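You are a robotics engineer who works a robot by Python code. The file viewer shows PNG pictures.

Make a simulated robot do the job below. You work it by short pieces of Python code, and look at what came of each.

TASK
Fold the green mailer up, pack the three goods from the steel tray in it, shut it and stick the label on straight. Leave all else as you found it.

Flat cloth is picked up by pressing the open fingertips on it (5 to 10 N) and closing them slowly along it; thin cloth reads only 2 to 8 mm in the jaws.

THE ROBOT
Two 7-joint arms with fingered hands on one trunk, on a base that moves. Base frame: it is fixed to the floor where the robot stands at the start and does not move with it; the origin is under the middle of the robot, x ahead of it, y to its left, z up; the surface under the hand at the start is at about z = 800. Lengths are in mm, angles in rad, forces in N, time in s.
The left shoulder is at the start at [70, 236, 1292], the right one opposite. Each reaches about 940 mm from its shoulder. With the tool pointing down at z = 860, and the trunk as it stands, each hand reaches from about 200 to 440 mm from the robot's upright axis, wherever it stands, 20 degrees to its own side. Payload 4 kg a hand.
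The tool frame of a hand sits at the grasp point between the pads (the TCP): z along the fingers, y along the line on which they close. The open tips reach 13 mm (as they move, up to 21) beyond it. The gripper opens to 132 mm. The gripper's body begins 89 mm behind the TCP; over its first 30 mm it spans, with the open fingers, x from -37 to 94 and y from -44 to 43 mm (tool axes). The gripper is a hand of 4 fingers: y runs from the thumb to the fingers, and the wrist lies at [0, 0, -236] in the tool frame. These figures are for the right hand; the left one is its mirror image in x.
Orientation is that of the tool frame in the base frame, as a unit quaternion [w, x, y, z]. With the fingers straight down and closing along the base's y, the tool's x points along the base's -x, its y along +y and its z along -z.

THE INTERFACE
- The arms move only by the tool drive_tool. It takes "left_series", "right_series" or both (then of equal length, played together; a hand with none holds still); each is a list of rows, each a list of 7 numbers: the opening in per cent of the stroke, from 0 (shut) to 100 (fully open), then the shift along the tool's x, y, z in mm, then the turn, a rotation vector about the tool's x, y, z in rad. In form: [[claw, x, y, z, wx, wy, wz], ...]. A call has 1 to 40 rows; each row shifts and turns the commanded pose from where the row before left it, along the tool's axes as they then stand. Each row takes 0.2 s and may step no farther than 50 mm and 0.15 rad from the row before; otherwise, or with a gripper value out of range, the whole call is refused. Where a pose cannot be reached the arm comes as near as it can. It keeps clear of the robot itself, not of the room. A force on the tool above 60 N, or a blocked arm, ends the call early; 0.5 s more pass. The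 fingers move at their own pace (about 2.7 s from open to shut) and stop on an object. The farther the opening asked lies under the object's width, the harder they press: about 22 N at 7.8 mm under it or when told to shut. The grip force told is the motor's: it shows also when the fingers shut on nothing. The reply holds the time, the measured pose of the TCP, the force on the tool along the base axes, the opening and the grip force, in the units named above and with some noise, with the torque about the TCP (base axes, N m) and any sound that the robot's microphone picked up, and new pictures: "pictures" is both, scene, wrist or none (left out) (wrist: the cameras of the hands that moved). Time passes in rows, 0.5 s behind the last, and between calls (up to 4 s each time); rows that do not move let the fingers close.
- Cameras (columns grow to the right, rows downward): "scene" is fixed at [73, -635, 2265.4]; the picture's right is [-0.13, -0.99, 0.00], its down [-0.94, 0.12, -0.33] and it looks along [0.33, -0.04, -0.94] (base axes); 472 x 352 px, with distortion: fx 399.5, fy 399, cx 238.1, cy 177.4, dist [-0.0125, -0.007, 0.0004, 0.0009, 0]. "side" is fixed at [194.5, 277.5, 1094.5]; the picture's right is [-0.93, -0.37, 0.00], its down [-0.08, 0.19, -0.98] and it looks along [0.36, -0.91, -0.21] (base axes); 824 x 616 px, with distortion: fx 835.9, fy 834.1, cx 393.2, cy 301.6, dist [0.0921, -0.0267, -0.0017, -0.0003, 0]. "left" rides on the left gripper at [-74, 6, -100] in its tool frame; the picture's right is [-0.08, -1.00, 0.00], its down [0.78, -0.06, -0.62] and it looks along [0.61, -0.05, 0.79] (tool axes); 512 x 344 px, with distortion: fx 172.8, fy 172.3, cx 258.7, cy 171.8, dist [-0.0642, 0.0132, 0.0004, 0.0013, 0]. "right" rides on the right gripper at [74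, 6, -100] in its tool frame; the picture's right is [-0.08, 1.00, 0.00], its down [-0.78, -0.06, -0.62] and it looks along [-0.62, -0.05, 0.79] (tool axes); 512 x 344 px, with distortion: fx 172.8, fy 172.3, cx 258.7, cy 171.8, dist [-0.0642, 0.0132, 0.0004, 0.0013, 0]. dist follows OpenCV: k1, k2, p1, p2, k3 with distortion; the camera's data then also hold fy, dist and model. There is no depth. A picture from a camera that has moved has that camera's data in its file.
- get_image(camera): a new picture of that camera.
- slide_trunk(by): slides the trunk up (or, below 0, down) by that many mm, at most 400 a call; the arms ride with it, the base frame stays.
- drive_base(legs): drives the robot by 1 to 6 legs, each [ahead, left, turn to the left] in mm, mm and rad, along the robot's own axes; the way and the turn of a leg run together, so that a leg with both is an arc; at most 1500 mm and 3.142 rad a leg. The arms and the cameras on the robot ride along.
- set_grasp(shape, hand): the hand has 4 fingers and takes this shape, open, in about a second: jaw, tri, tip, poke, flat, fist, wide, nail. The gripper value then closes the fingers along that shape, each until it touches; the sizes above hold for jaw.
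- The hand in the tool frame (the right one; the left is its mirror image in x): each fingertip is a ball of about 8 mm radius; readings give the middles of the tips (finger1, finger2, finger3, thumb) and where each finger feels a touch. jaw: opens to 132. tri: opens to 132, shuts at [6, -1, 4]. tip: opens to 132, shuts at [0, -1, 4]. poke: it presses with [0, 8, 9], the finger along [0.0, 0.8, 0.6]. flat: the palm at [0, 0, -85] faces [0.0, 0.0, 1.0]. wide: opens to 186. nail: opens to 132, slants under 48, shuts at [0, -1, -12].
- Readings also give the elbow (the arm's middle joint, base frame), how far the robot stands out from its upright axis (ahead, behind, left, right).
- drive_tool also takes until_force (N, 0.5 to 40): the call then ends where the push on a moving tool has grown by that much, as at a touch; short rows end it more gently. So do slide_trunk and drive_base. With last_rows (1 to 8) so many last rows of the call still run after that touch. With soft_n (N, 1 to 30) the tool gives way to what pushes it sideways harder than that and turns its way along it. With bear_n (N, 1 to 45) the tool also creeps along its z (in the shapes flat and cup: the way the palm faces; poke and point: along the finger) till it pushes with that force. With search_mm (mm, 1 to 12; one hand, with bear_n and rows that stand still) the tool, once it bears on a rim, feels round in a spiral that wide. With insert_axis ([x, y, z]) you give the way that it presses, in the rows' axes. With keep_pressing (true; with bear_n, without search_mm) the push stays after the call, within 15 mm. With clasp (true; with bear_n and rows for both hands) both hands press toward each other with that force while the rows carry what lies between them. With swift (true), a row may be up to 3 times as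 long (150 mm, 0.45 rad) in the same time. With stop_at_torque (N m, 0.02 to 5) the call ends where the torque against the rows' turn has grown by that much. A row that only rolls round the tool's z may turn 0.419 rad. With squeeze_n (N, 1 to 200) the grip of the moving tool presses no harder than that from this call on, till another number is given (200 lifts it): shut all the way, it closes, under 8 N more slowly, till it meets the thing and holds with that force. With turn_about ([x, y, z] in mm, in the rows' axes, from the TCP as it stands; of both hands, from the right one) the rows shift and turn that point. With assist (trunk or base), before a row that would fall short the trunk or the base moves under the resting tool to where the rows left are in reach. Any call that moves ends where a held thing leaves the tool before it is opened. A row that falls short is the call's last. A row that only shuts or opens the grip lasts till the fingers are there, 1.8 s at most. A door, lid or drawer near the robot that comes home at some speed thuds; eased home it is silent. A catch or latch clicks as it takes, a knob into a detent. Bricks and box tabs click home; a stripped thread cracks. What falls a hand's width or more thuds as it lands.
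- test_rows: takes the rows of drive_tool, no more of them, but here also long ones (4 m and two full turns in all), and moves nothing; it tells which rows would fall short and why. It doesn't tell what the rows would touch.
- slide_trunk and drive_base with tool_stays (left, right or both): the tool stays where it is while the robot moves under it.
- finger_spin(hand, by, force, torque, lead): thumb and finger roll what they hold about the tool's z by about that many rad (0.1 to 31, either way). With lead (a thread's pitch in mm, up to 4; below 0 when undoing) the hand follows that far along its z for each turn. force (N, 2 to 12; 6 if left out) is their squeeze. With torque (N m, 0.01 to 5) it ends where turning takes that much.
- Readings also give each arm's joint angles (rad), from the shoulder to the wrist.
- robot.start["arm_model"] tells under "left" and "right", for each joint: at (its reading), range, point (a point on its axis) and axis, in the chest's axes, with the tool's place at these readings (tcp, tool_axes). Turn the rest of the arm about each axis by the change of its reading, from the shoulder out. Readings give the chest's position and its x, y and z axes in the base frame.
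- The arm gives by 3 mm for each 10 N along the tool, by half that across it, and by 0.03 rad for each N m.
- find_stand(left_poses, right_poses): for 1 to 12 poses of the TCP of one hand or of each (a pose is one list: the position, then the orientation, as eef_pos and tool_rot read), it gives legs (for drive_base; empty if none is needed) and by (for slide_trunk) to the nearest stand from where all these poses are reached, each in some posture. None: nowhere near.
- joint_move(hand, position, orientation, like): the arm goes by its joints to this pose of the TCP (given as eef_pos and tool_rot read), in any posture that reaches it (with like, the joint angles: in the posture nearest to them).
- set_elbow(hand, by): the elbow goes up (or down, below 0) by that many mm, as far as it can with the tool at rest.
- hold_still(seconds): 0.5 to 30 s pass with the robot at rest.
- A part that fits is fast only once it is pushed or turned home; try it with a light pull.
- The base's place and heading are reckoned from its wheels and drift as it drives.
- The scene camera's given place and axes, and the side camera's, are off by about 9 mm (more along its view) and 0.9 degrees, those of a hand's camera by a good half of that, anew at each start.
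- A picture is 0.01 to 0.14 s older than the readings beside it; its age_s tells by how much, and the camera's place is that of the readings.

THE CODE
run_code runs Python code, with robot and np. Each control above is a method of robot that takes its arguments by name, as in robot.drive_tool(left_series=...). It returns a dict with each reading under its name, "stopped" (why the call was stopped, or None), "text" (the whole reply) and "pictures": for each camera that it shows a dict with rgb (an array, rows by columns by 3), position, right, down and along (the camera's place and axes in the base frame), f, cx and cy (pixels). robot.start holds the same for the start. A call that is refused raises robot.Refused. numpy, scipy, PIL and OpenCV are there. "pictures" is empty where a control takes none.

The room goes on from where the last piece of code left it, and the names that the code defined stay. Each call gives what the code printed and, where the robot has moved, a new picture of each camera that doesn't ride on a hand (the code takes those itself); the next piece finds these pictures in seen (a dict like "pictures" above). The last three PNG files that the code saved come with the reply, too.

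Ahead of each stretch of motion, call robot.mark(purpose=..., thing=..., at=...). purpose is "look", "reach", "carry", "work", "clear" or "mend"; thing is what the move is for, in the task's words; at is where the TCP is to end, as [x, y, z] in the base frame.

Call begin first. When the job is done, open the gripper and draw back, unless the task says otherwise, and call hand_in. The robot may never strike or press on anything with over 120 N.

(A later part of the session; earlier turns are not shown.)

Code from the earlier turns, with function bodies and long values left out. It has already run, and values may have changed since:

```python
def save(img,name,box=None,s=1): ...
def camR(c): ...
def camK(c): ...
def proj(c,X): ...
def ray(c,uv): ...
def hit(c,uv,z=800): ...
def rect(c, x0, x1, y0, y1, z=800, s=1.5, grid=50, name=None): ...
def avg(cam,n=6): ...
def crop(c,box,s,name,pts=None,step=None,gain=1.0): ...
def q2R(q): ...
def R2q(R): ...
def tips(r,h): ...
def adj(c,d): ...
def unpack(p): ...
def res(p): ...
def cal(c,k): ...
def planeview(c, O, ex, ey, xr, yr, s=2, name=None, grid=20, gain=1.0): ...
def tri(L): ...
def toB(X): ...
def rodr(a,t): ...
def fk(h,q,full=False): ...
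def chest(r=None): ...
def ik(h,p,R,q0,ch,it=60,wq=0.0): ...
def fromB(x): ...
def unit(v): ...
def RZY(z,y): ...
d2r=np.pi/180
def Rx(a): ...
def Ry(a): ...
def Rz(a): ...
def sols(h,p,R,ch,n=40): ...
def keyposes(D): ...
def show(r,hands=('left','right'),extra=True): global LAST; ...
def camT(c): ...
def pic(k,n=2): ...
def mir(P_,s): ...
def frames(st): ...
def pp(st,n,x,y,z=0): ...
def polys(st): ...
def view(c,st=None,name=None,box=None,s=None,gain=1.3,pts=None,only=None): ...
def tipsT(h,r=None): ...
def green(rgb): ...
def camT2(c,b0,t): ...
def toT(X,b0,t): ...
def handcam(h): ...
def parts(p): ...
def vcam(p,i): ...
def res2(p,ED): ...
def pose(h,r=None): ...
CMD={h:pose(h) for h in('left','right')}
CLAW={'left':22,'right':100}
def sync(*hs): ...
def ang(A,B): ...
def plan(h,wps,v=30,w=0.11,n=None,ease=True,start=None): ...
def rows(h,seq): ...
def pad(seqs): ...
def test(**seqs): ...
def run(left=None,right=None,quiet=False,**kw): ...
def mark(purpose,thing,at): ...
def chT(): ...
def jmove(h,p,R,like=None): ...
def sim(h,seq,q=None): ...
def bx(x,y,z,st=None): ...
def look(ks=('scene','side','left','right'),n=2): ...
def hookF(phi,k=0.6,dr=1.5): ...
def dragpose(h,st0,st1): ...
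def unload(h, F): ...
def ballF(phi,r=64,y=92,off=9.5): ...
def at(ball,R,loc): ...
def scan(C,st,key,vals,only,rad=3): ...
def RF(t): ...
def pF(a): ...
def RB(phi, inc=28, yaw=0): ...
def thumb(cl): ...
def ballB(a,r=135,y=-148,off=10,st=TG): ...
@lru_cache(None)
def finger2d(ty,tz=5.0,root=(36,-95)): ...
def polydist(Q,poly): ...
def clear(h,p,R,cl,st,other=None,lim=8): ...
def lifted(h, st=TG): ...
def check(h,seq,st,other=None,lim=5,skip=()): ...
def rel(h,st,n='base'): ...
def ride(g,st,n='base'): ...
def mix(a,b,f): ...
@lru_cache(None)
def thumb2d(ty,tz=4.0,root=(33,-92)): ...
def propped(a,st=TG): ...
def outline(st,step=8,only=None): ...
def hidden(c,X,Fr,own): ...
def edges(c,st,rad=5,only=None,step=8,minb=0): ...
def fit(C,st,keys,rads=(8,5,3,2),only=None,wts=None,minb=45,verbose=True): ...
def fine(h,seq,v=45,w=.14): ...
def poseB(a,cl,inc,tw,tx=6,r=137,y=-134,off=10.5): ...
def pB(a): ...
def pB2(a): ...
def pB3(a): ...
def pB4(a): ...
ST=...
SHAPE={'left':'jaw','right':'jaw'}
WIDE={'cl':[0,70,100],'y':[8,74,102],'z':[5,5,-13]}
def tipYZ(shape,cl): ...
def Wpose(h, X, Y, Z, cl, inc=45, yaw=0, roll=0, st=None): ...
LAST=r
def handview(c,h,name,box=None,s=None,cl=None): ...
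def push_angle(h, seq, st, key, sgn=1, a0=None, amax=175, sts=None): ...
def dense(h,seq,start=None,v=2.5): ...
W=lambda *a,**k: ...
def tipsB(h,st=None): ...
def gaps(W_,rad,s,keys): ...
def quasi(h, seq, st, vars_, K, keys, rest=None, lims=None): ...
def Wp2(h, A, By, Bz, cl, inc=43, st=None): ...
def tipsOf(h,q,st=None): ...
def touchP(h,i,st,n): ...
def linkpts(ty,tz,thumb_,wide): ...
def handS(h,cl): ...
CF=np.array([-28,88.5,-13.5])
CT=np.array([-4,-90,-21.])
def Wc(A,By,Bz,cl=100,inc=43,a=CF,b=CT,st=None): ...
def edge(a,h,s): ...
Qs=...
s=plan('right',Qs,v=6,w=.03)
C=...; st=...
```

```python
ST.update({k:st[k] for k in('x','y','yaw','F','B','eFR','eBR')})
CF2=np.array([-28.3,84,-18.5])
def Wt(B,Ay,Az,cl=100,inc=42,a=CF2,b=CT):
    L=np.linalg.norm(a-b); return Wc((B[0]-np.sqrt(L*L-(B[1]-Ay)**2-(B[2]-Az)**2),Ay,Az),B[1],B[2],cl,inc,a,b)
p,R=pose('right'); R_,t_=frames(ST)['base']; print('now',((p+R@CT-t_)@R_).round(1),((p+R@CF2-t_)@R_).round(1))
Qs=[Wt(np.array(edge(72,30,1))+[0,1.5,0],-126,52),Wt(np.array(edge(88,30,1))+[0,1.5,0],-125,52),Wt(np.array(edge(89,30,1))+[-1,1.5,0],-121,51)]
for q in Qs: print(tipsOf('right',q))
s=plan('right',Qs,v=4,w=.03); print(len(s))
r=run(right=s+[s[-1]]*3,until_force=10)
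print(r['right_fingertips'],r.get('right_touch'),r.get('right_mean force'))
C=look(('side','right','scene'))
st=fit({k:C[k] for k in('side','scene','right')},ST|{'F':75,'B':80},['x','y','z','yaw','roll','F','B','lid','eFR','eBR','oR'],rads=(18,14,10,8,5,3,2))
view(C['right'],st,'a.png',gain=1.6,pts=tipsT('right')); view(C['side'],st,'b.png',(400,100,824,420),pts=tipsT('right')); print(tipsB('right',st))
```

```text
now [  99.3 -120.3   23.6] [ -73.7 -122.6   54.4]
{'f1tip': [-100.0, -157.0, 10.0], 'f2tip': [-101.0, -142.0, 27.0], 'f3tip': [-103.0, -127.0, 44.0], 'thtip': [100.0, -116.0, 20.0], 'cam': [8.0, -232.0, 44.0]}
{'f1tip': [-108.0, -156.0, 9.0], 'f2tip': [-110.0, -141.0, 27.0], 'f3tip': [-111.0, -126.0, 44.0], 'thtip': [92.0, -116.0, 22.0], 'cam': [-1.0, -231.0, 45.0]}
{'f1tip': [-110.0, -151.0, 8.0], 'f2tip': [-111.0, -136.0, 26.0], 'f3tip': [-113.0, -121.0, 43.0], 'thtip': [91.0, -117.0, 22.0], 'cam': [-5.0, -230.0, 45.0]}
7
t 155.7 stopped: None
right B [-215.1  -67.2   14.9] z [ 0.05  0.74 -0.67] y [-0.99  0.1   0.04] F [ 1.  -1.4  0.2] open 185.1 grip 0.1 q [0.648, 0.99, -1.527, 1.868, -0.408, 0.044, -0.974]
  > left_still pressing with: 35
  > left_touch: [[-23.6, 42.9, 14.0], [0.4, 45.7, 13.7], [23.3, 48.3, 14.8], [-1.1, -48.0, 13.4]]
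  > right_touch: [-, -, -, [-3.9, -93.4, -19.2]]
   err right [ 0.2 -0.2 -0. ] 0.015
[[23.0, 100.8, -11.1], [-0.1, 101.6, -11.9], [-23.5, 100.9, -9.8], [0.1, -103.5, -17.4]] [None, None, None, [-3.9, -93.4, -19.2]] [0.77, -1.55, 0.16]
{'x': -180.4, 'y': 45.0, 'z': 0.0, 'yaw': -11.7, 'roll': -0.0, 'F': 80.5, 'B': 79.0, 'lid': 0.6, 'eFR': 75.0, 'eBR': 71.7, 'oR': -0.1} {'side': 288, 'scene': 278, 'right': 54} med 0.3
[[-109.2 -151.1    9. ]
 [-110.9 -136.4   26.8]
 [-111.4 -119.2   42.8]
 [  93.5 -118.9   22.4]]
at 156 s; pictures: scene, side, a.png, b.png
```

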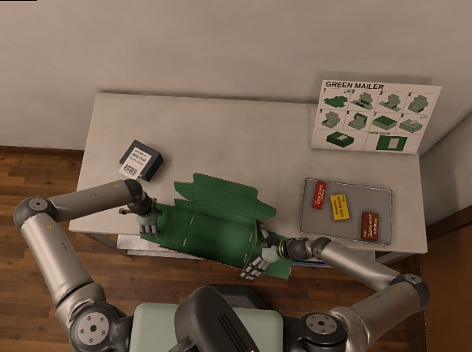

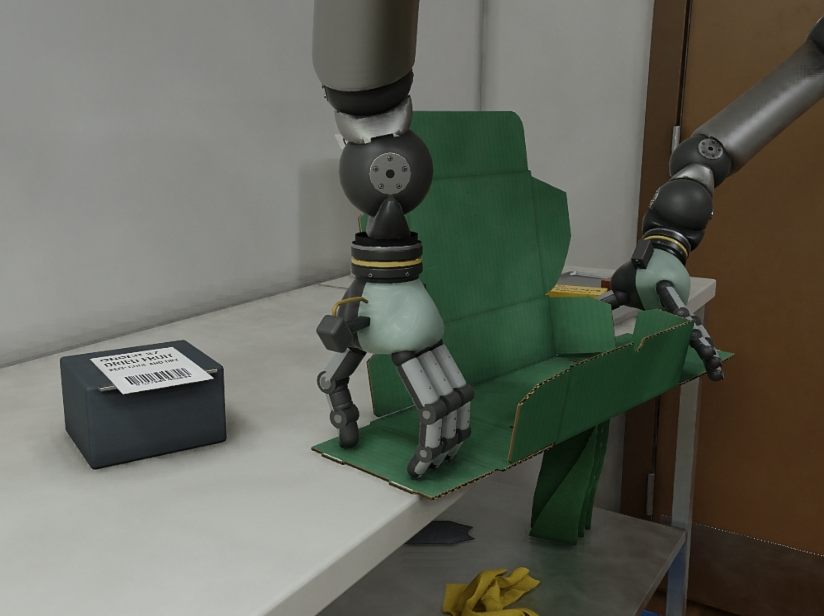

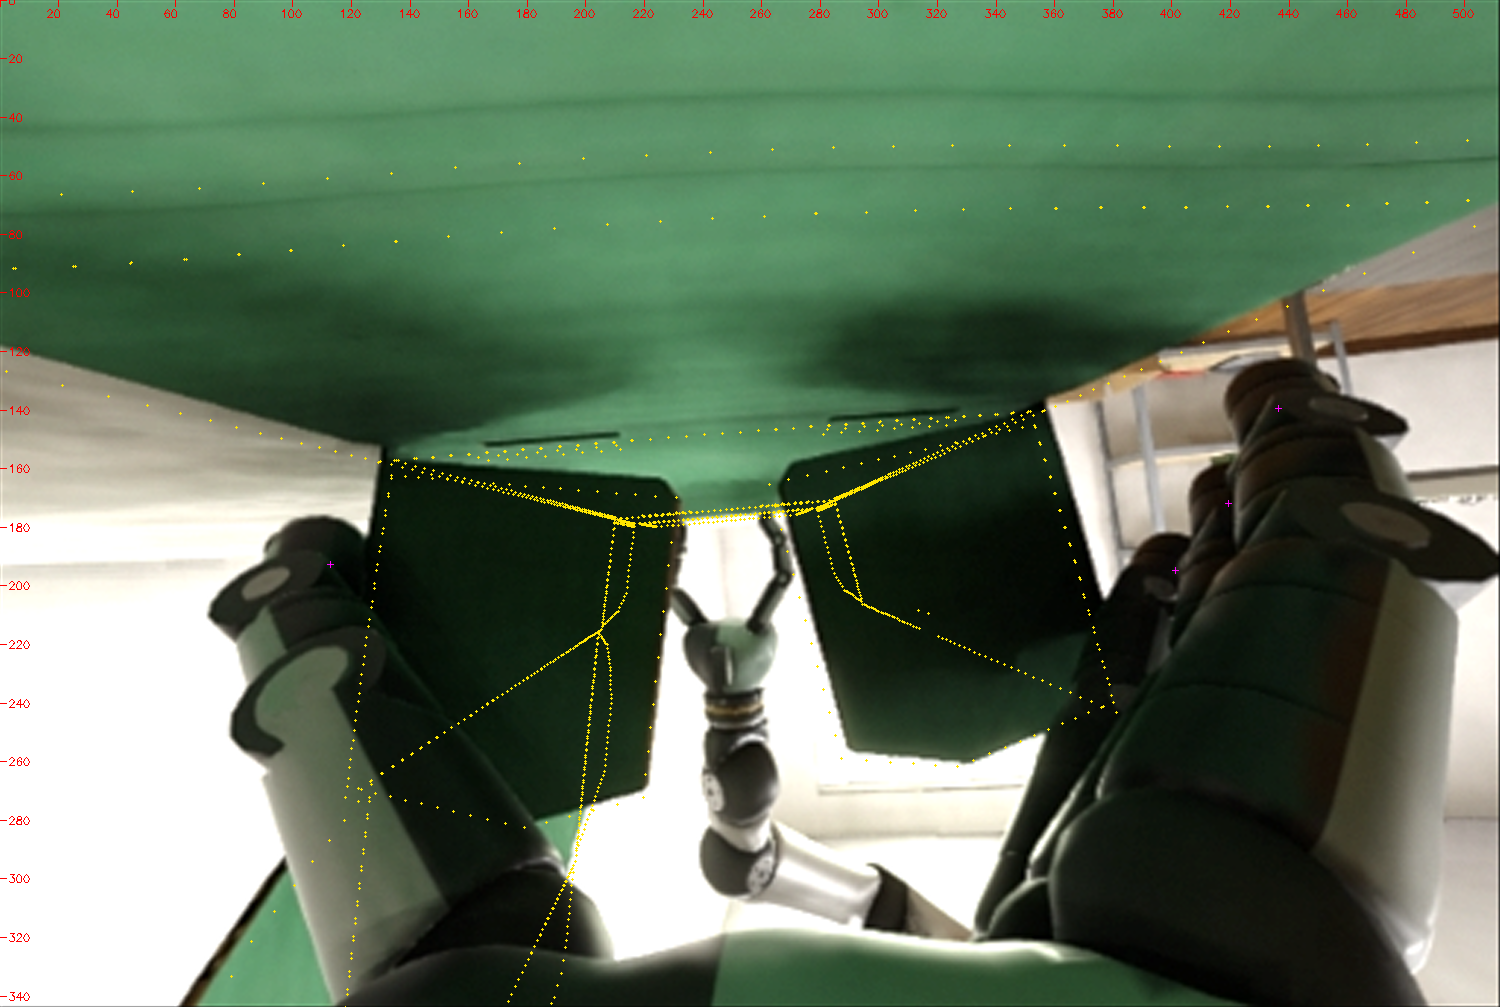

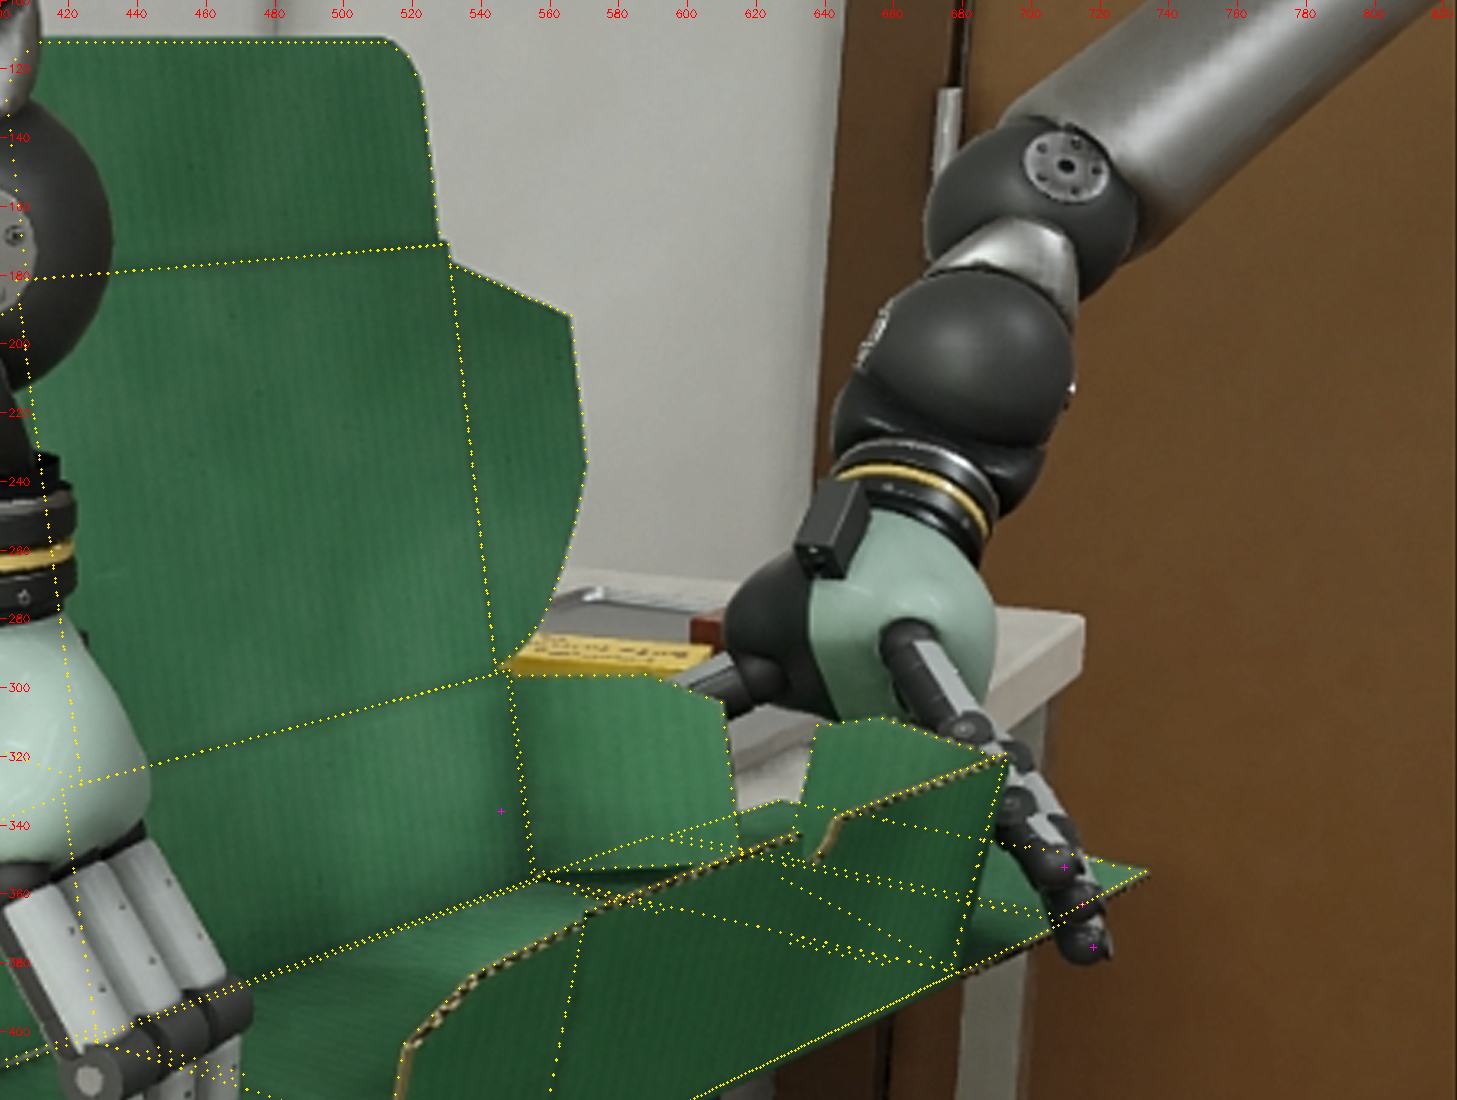

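```python
C=look(('side','right','scene'))
st=fit({k:C[k] for k in('side','scene')},st,['x','y','yaw','F','B','lid','eFR','eBR'],rads=(8,5,3,2))
print(touchP('right',3,st,'B'),touchP('right',3,st,'base'))
print(clear('right',*pose('right'),100,st,lim=9))
view(C['right'],None,'a.png',(280,120,480,290),gain=3.0); view(C['right'],None,'b.png',(60,130,260,300),gain=3.0); view(C['scene'],None,'c.png',(225,205,305,295),gain=1.6)
```

```text
{'x': -180.2, 'y': 45.0, 'yaw': -11.7, 'F': 80.4, 'B': 79.1, 'lid': 0.4, 'eFR': 74.9, 'eBR': 70.4} {'side': 290, 'scene': 278} med 0.29
[ 106.9 -118.8   -0.4] [  83.3 -118.8   27. ]
{'f3d-F': 4.0, 'f3m-F': 5.2, 'thtip-B': -1.3, 'thd-B': -4.8, 'thm-B': 5.7, 'f3d-eFR': 4.0, 'f3m-eFR': 5.2, 'thtip-eBR': -1.3, 'thd-eBR': -4.8, 'thm-eBR': -0.6, 'cam-iR': 6.1}
at 156 s; pictures: a.png, b.png, c.png
```

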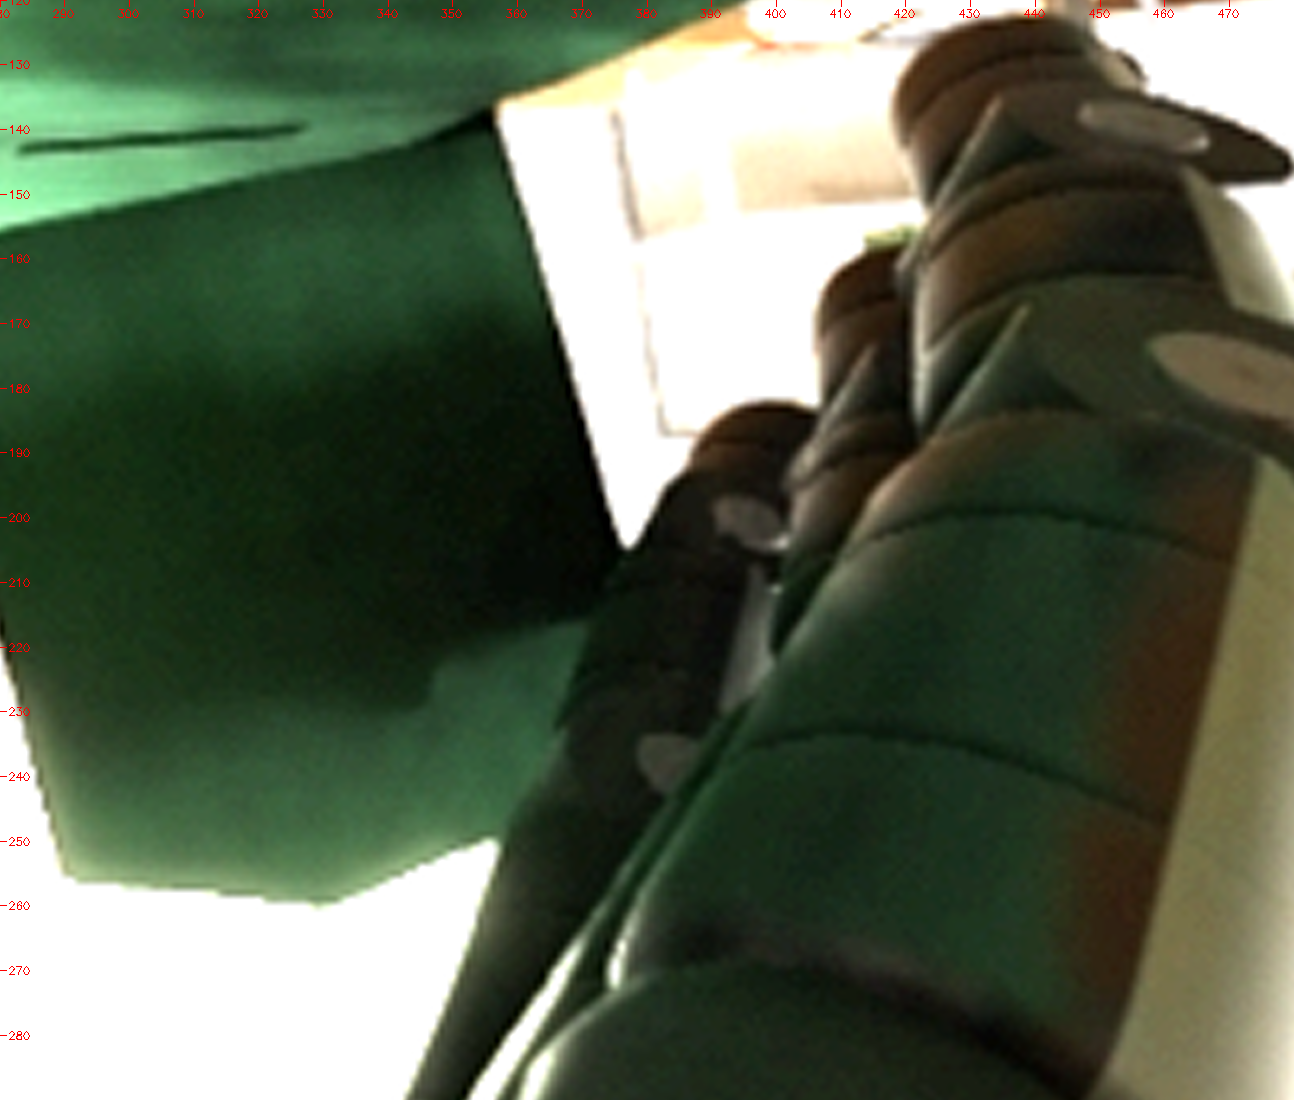

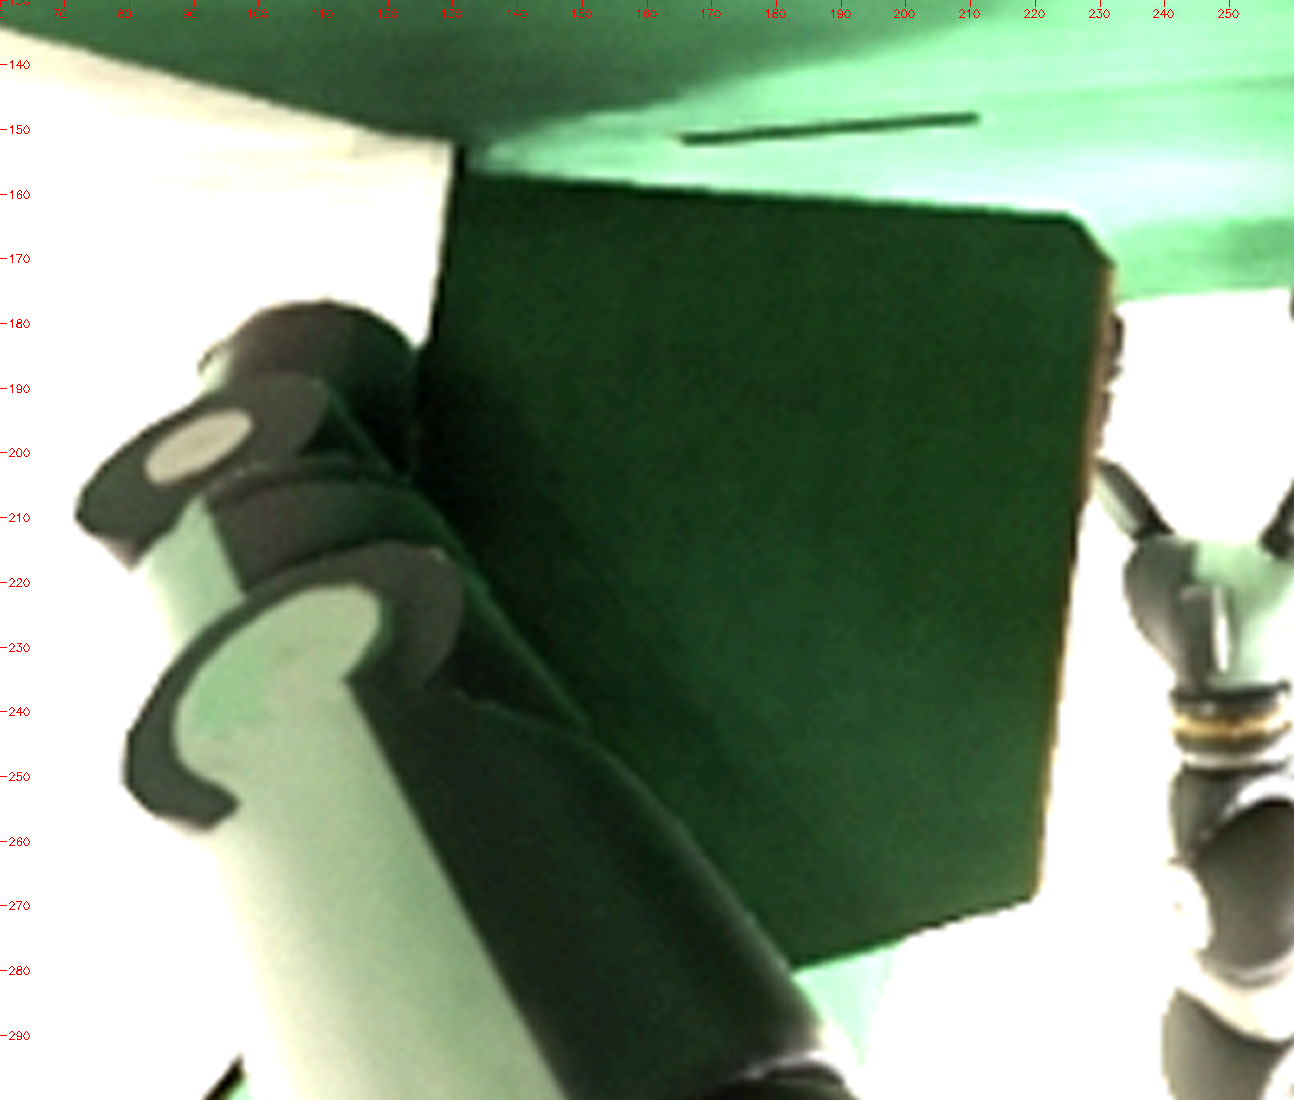

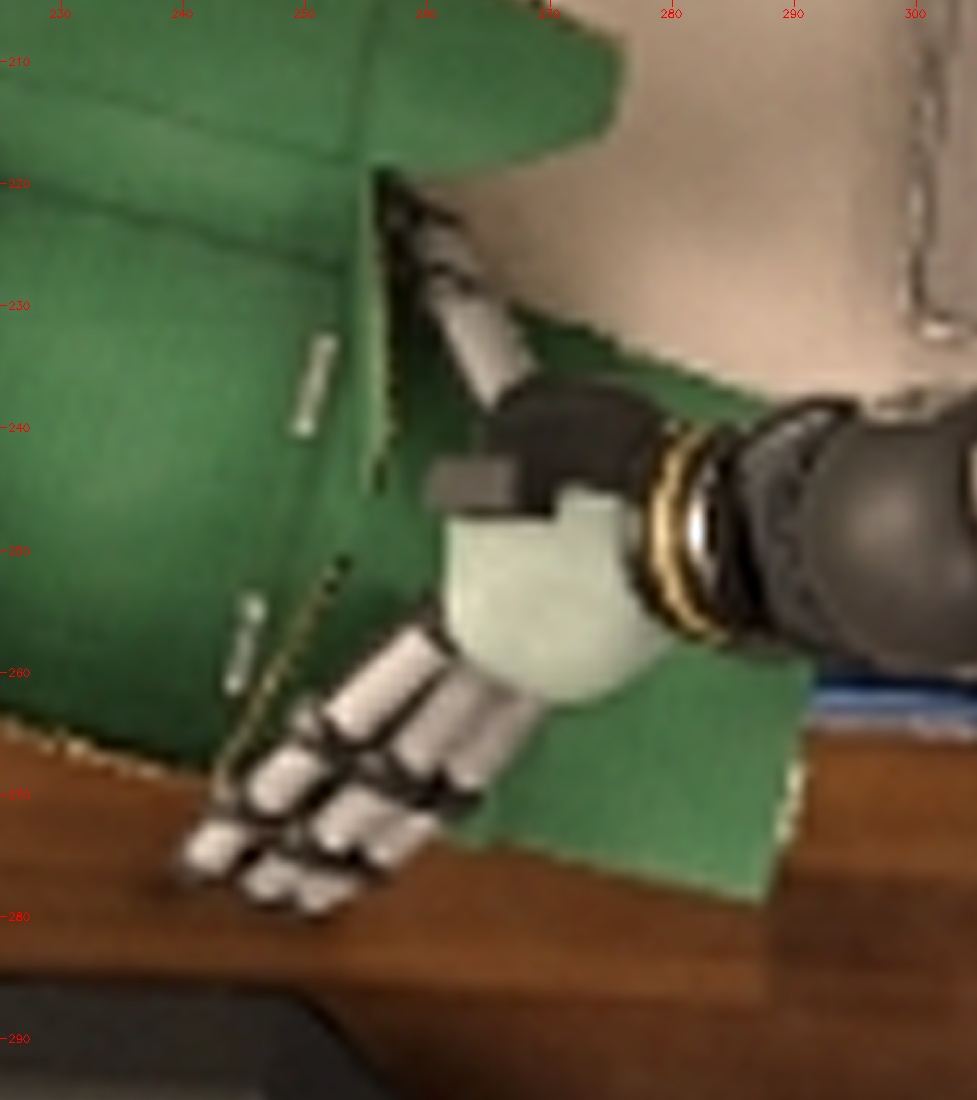

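```python
ST.update({k:st[k] for k in('x','y','yaw','F','B','eFR','eBR')})
p,R=CMD['right']; R_=Rz(ST['yaw'])
mark('work','the front and back walls of the green mailer',p+R_@[9,0,8])
s=plan('right',[(p+R_@[7,1,3],R,96,3),(p+R_@[9,0,8],R,82,2),(None,None,74)],ease=False); print(len(s))
r=run(right=s+[s[-1]]*8,squeeze_n=16)
print(r['right_fingertips'],r.get('right_touch'),r.get('right_mean force'),r['right_ft_torque'])
C=look(('side','right','scene'))
st=fit({k:C[k] for k in('side','scene')},ST|{'F':89,'B':89},['x','y','z','yaw','roll','F','B','lid','eFR','eBR','oR'],rads=(14,10,8,5,3,2))
view(C['right'],st,'a.png',gain=1.6,pts=tipsT('right')); view(C['side'],st,'b.png',(400,100,824,420),pts=tipsT('right')); print(tipsB('right',st))
for i in range(4):
    if r.get('right_touch') and r['right_touch'][i]: print(i,touchP('right',i,st,'base'))
```

```text
7
t 159.3 stopped: None
right B [-205.   -70.8   24.4] z [ 0.04  0.75 -0.66] y [-0.99  0.09  0.03] F [ 0.  -2.7  1.4] open 160.3 grip 16.2 q [0.668, 0.997, -1.513, 1.874, -0.433, 0.054, -0.962]
  > left_still pressing with: 35
  > left_touch: [[-23.2, 43.0, 13.9], [-0.7, 46.2, 14.2], [22.9, 48.2, 14.1], [0.4, -48.1, 12.6]]
  > right_touch: [[27.2, 78.1, 6.3], [-3.8, 76.8, 4.5], [-24.0, 79.2, -10.0], [-0.9, -78.6, -11.1]]
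   err right [ 1.4 -1.9  1.5] 0.007
[[22.6, 77.8, 0.9], [-0.4, 81.3, -0.1], [-22.6, 86.6, -2.4], [0.6, -85.9, -3.9]] [[27.2, 78.1, 6.3], [-3.8, 76.8, 4.5], [-24.0, 79.2, -10.0], [-0.9, -78.6, -11.1]] [-0.48, -2.68, 1.35] [0.02, -0.08, 0.09]
{'x': -181.3, 'y': 49.2, 'z': 3.5, 'yaw': -11.5, 'roll': -0.4, 'F': 91.4, 'B': 92.9, 'lid': 0.2, 'eFR': 74.8, 'eBR': 68.0, 'oR': -1.3} {'side': 271, 'scene': 218} med 0.32
[[ -75.7 -145.2    5.2]
 [ -80.1 -131.2   23.2]
 [ -86.2 -118.9   41.6]
 [  86.4 -116.3   19.4]]
0 [ -76.3 -144.3   -1.8]
1 [ -76.3 -125.1   22.6]
2 [ -78.1 -122.9   47.4]
3 [  79.8 -121.5   25.6]
at 159 s; pictures: scene, side, a.png, b.png
```

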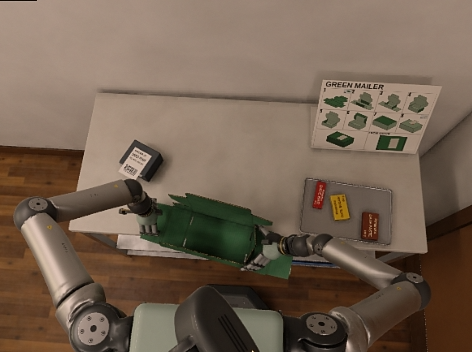

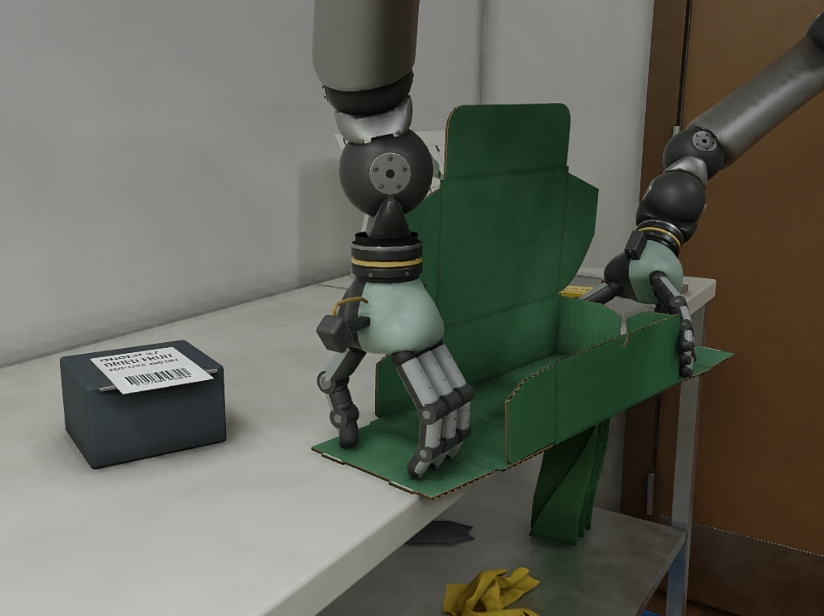

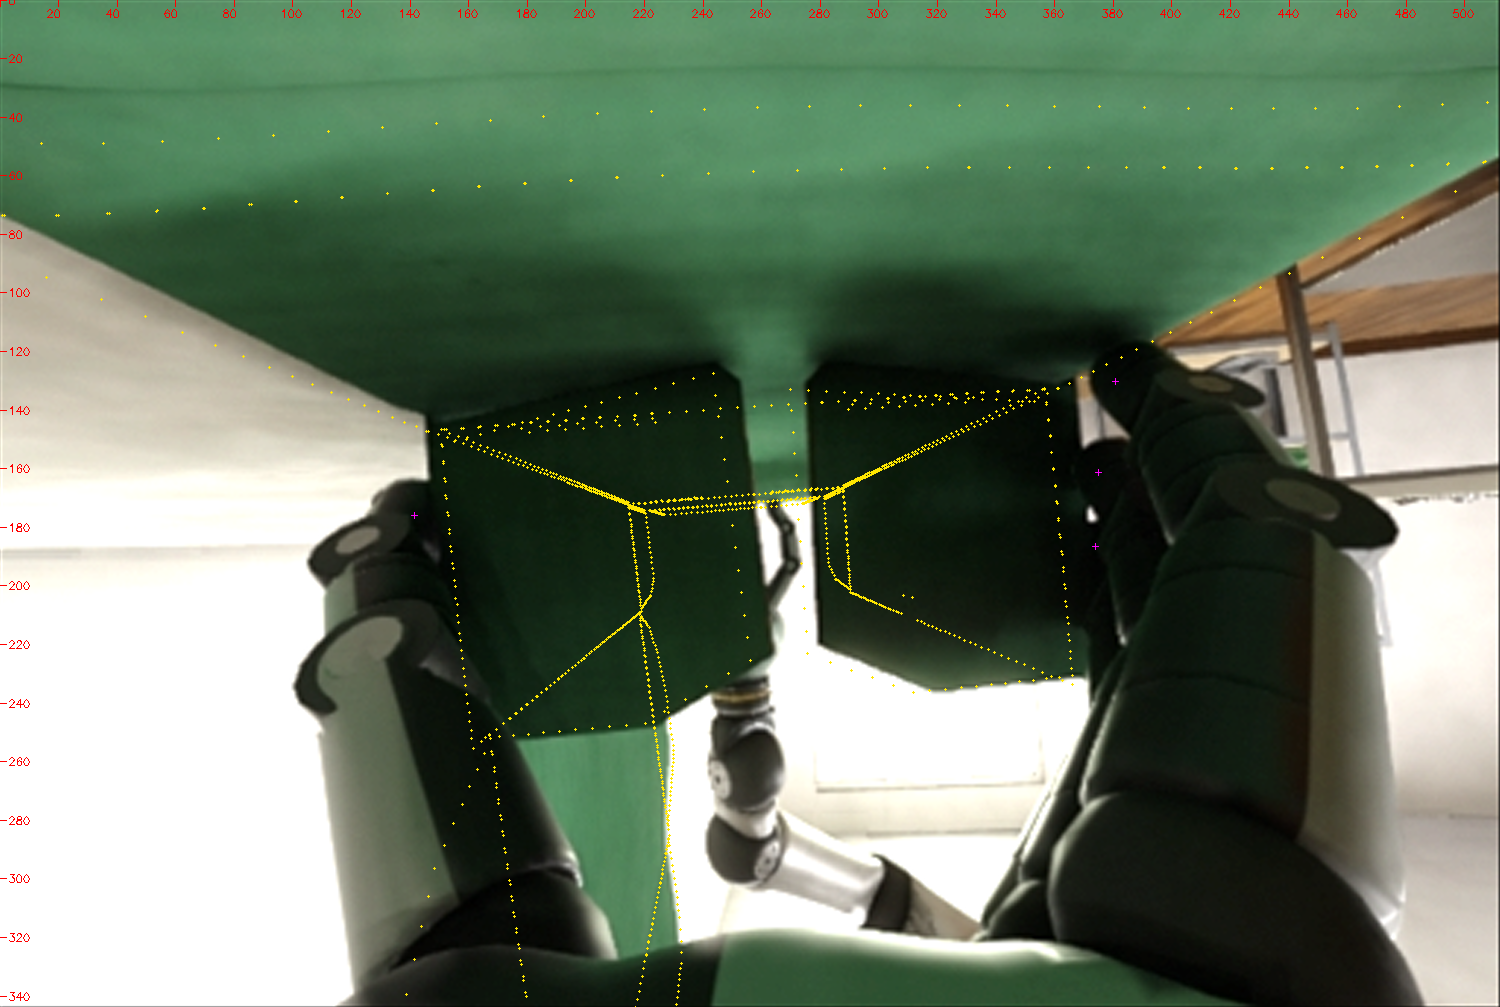

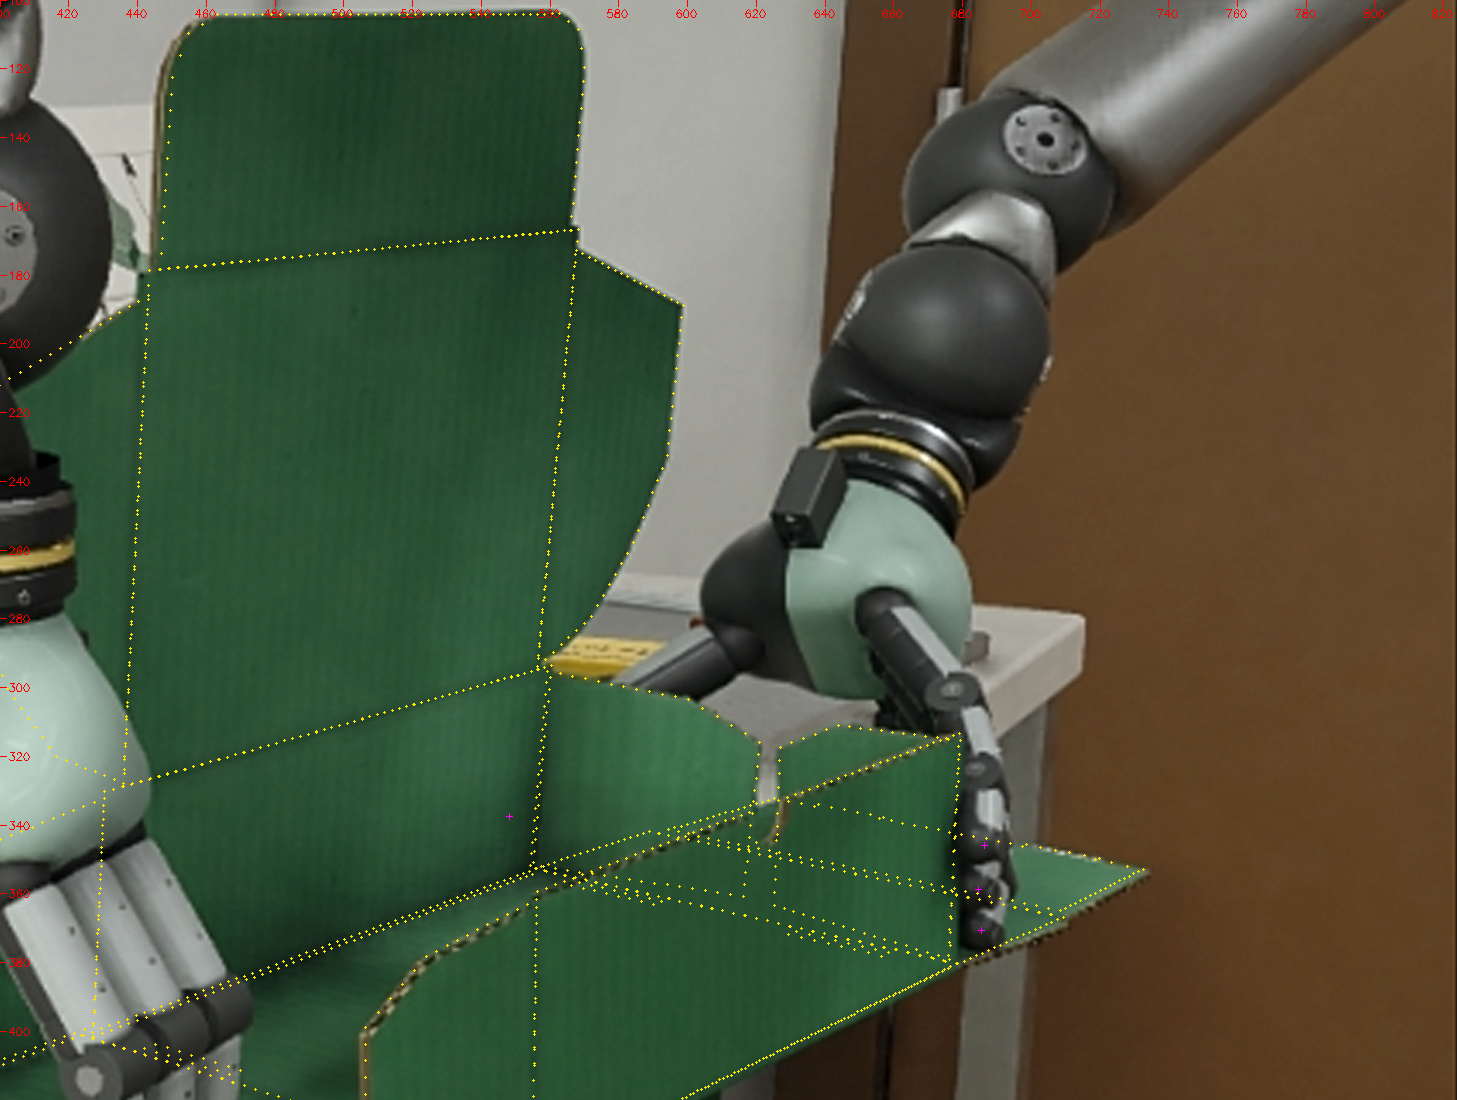

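```python
ST.update(x=-180.5,y=46,yaw=-11.6,F=91.4,B=92.5,eFR=75,eBR=68,lid=0.3)
TG2=ST|{'x':-156,'y':55,'yaw':0}
unload('left',[0,0,34]); pl,Rl=pose('left')
SHAPE['left']='wide'; L0=Wpose('left',0,232,45,100,47,st=TG2); SHAPE['left']='jaw'
mark('reach','the left ears of the green mailer',L0[0])
s=plan('left',[(pl+[0,0,6],Rl,55,8),(pl+[-8,2,45],Rx(-14)@Rl,55,20)],w=.09)
print(s[-1][1][:,2]); check('left',s[3:],ST,lim=10)
r=run(left=s+[s[-1]]*2); show(r,('right',))
print(r['right_fingertips'],r.get('right_touch'),r.get('right_mean force'),r['right_ft_torque'])
C=look(('side','right','scene'))
st=fit({k:C[k] for k in('side','scene')},ST,['x','y','z','yaw','roll','F','B','lid','eFR','eBR','oR','oL'],rads=(8,5,3,2))
view(C['side'],st,'b.png',(280,80,824,520),pts=tipsT('right'))
```

```text
[-0.01 -0.24 -0.97]
left clearances {'f1tip-iL': (9.1, 0), 'thtip-iL': (9.2, 0), 'f2tip-iL': (9.8, 0)}
t 162.1 stopped: None
left B [-136.3  296.4   60.3] z [ 0.01 -0.24 -0.97] y [-1.    0.01 -0.01] F [ 0.   0.  -0.1] open 71.6 grip 0.1 q [1.496, 1.051, -2.114, 1.876, -0.819, -0.042, -0.836]
  > right_touch: [[28.1, 74.8, 8.1], [-4.0, 75.9, 7.3], [-23.3, 77.4, -7.1], [-0.7, -78.7, -12.1]]
   err left [-1.8  1.7  2.4] 0.019
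t 162.1 stopped: None
right B [-204.5  -68.7   23.7] z [ 0.05  0.74 -0.67] y [-0.99  0.09  0.04] F [ 0.3 -0.2  2.7] open 149.9 grip 15.6 q [0.668, 0.998, -1.515, 1.88, -0.431, 0.051, -0.96]
  > right_touch: [[28.1, 74.8, 8.1], [-4.0, 75.9, 7.3], [-23.3, 77.4, -7.1], [-0.7, -78.7, -12.1]]
[[23.4, 76.3, 3.7], [0.0, 79.4, 1.9], [-23.1, 85.3, -0.9], [0.5, -88.2, -3.9]] [[28.1, 74.8, 8.1], [-4.0, 75.9, 7.3], [-23.3, 77.4, -7.1], [-0.7, -78.7, -12.1]] [0.23, -0.29, 2.74] [-0.02, -0.03, 0.07]
{'x': -179.6, 'y': 53.6, 'z': 2.9, 'yaw': -11.9, 'roll': -0.4, 'F': 92.0, 'B': 92.8, 'lid': -0.1, 'eFR': 74.3, 'eBR': 66.6, 'oR': -1.1, 'oL': 0.6} {'side': 310, 'scene': 207} med 0.32
at 162 s; pictures: scene, side, b.png
```

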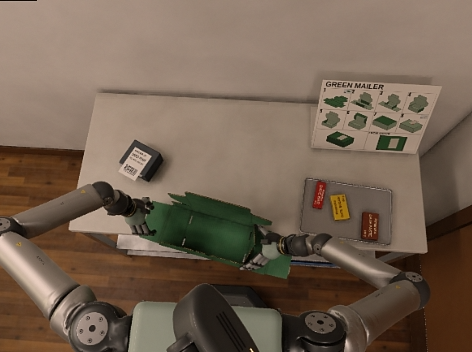

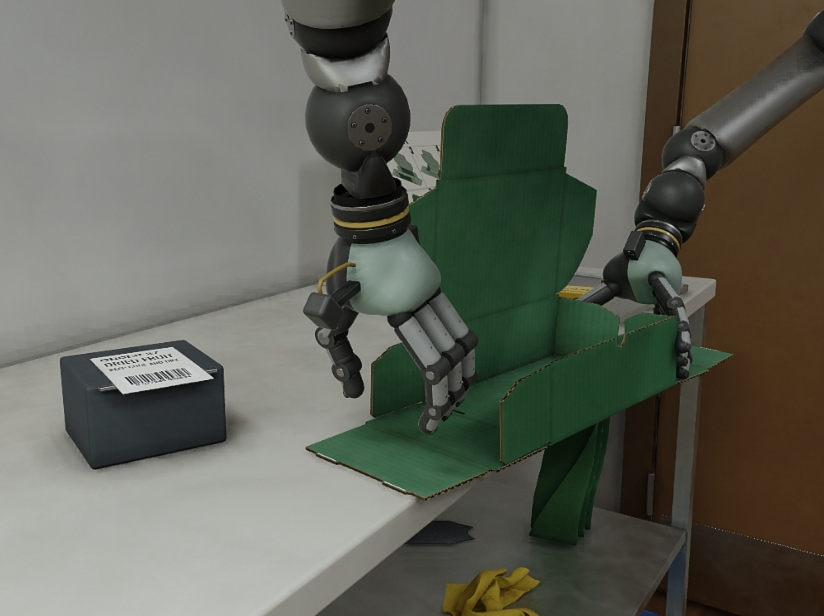

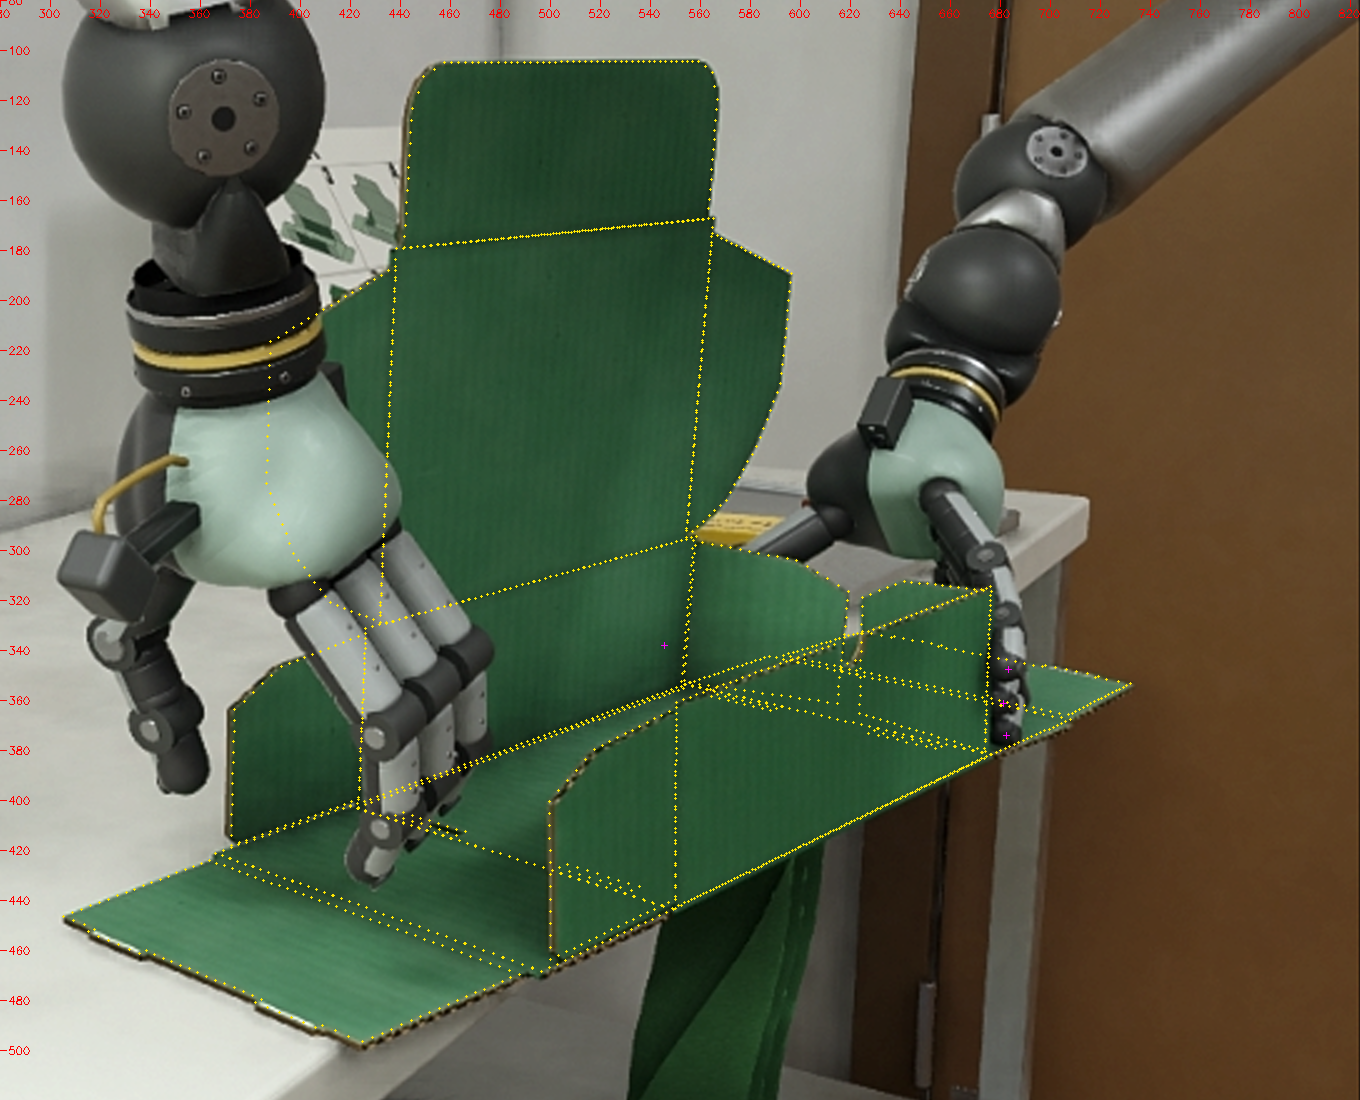

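```python
ST.update({k:st[k] for k in('x','y','yaw','F','B','eFR','eBR','lid','z','roll','oR','oL')})
sync('left')
g=rel('right',ST); TG2=ST|{'x':-156,'y':55,'yaw':0}
N=11; u=np.arange(1,N+1)/N; u=u-np.sin(2*np.pi*u)/(2*np.pi)*.6
sts=[ST|{k:ST[k]+(TG2[k]-ST[k])*a for k in('x','y','yaw')} for a in u]
sr=[(*ride(g,s_),CLAW['right']) for s_ in sts]
SHAPE['left']='wide'; L0=Wpose('left',0,236,48,100,47,st=TG2|{'z':0,'roll':0}); SHAPE['left']='jaw'
sl=plan('left',[(L0[0],L0[1],80)],n=N)
check('left',sl,sts,lim=15); check('right',sr,sts,lim=15,skip=('-F','-B','-eFR','-eBR','-oR','-sR','-iR','base'))
mark('carry','the green mailer',sr[-1][0])
if test(left=sl,right=sr):
    r=run(left=sl+[sl[-1]]*2,right=sr+[sr[-1]]*2)
    print(r['right_fingertips'],r.get('right_mean force'),r['right_ft_torque'])
    C=look(('side','right','scene','left'))
    st=fit({k:C[k] for k in('side','scene')},TG2,['x','y','z','yaw','roll','F','B','lid','eFR','eBR','oR','oL'],rads=(12,8,5,3,2))
    view(C['side'],st,'b.png',(280,80,824,520),pts=tipsT('right')); view(C['left'],st,'a.png')
```

```text
left clearances {'f1tip-iL': (9.5, 10), 'f3tip-eFL': (11.6, 10), 'f3d-eFL': (12.0, 10), 'f1d-iL': (12.2, 10)}
right clearances {'thtip-table': (12.9, 0), 'cam-table': (14.6, 5)}
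11 rows: every row is in reach
t 164.9 stopped: None
left B [-157.4  283.4   41.5] z [-0.01 -0.69 -0.73] y [-1.    0.01  0.  ] F [-0.1  0.4 -0.1] open 104.8 grip 0.1 q [1.253, 1.157, -2.075, 1.648, -0.447, 0.503, -1.08]
right B [-157.3  -71.8   23. ] z [-0.11  0.73 -0.67] y [-0.99 -0.11  0.04] F [-0.9 -0.9  2.9] open 149.6 grip 15.4 q [0.838, 0.86, -1.531, 1.637, -0.661, 0.269, -1.072]
  > right_touch: [[28.3, 75.9, 8.5], [-3.9, 75.0, 7.1], [-23.2, 79.0, -5.9], [-0.6, -78.3, -11.9]]
   err left [-0.4  0.6  2.3] 0.01
   err right [-0.4 -1.4  0.1] 0.015
[[23.2, 75.7, 4.4], [0.8, 77.7, 2.7], [-23.1, 85.3, -0.9], [0.2, -87.7, -3.7]] [-1.08, -0.73, 2.93] [-0.04, -0.01, -0.13]
{'x': -155.1, 'y': 53.6, 'z': 2.4, 'yaw': -0.7, 'roll': -0.4, 'F': 91.9, 'B': 92.4, 'lid': 0.1, 'eFR': 74.2, 'eBR': 69.1, 'oR': -1.0, 'oL': 0.5} {'side': 266, 'scene': 219} med 0.28
at 165 s; pictures: scene, side, b.png, a.png
```

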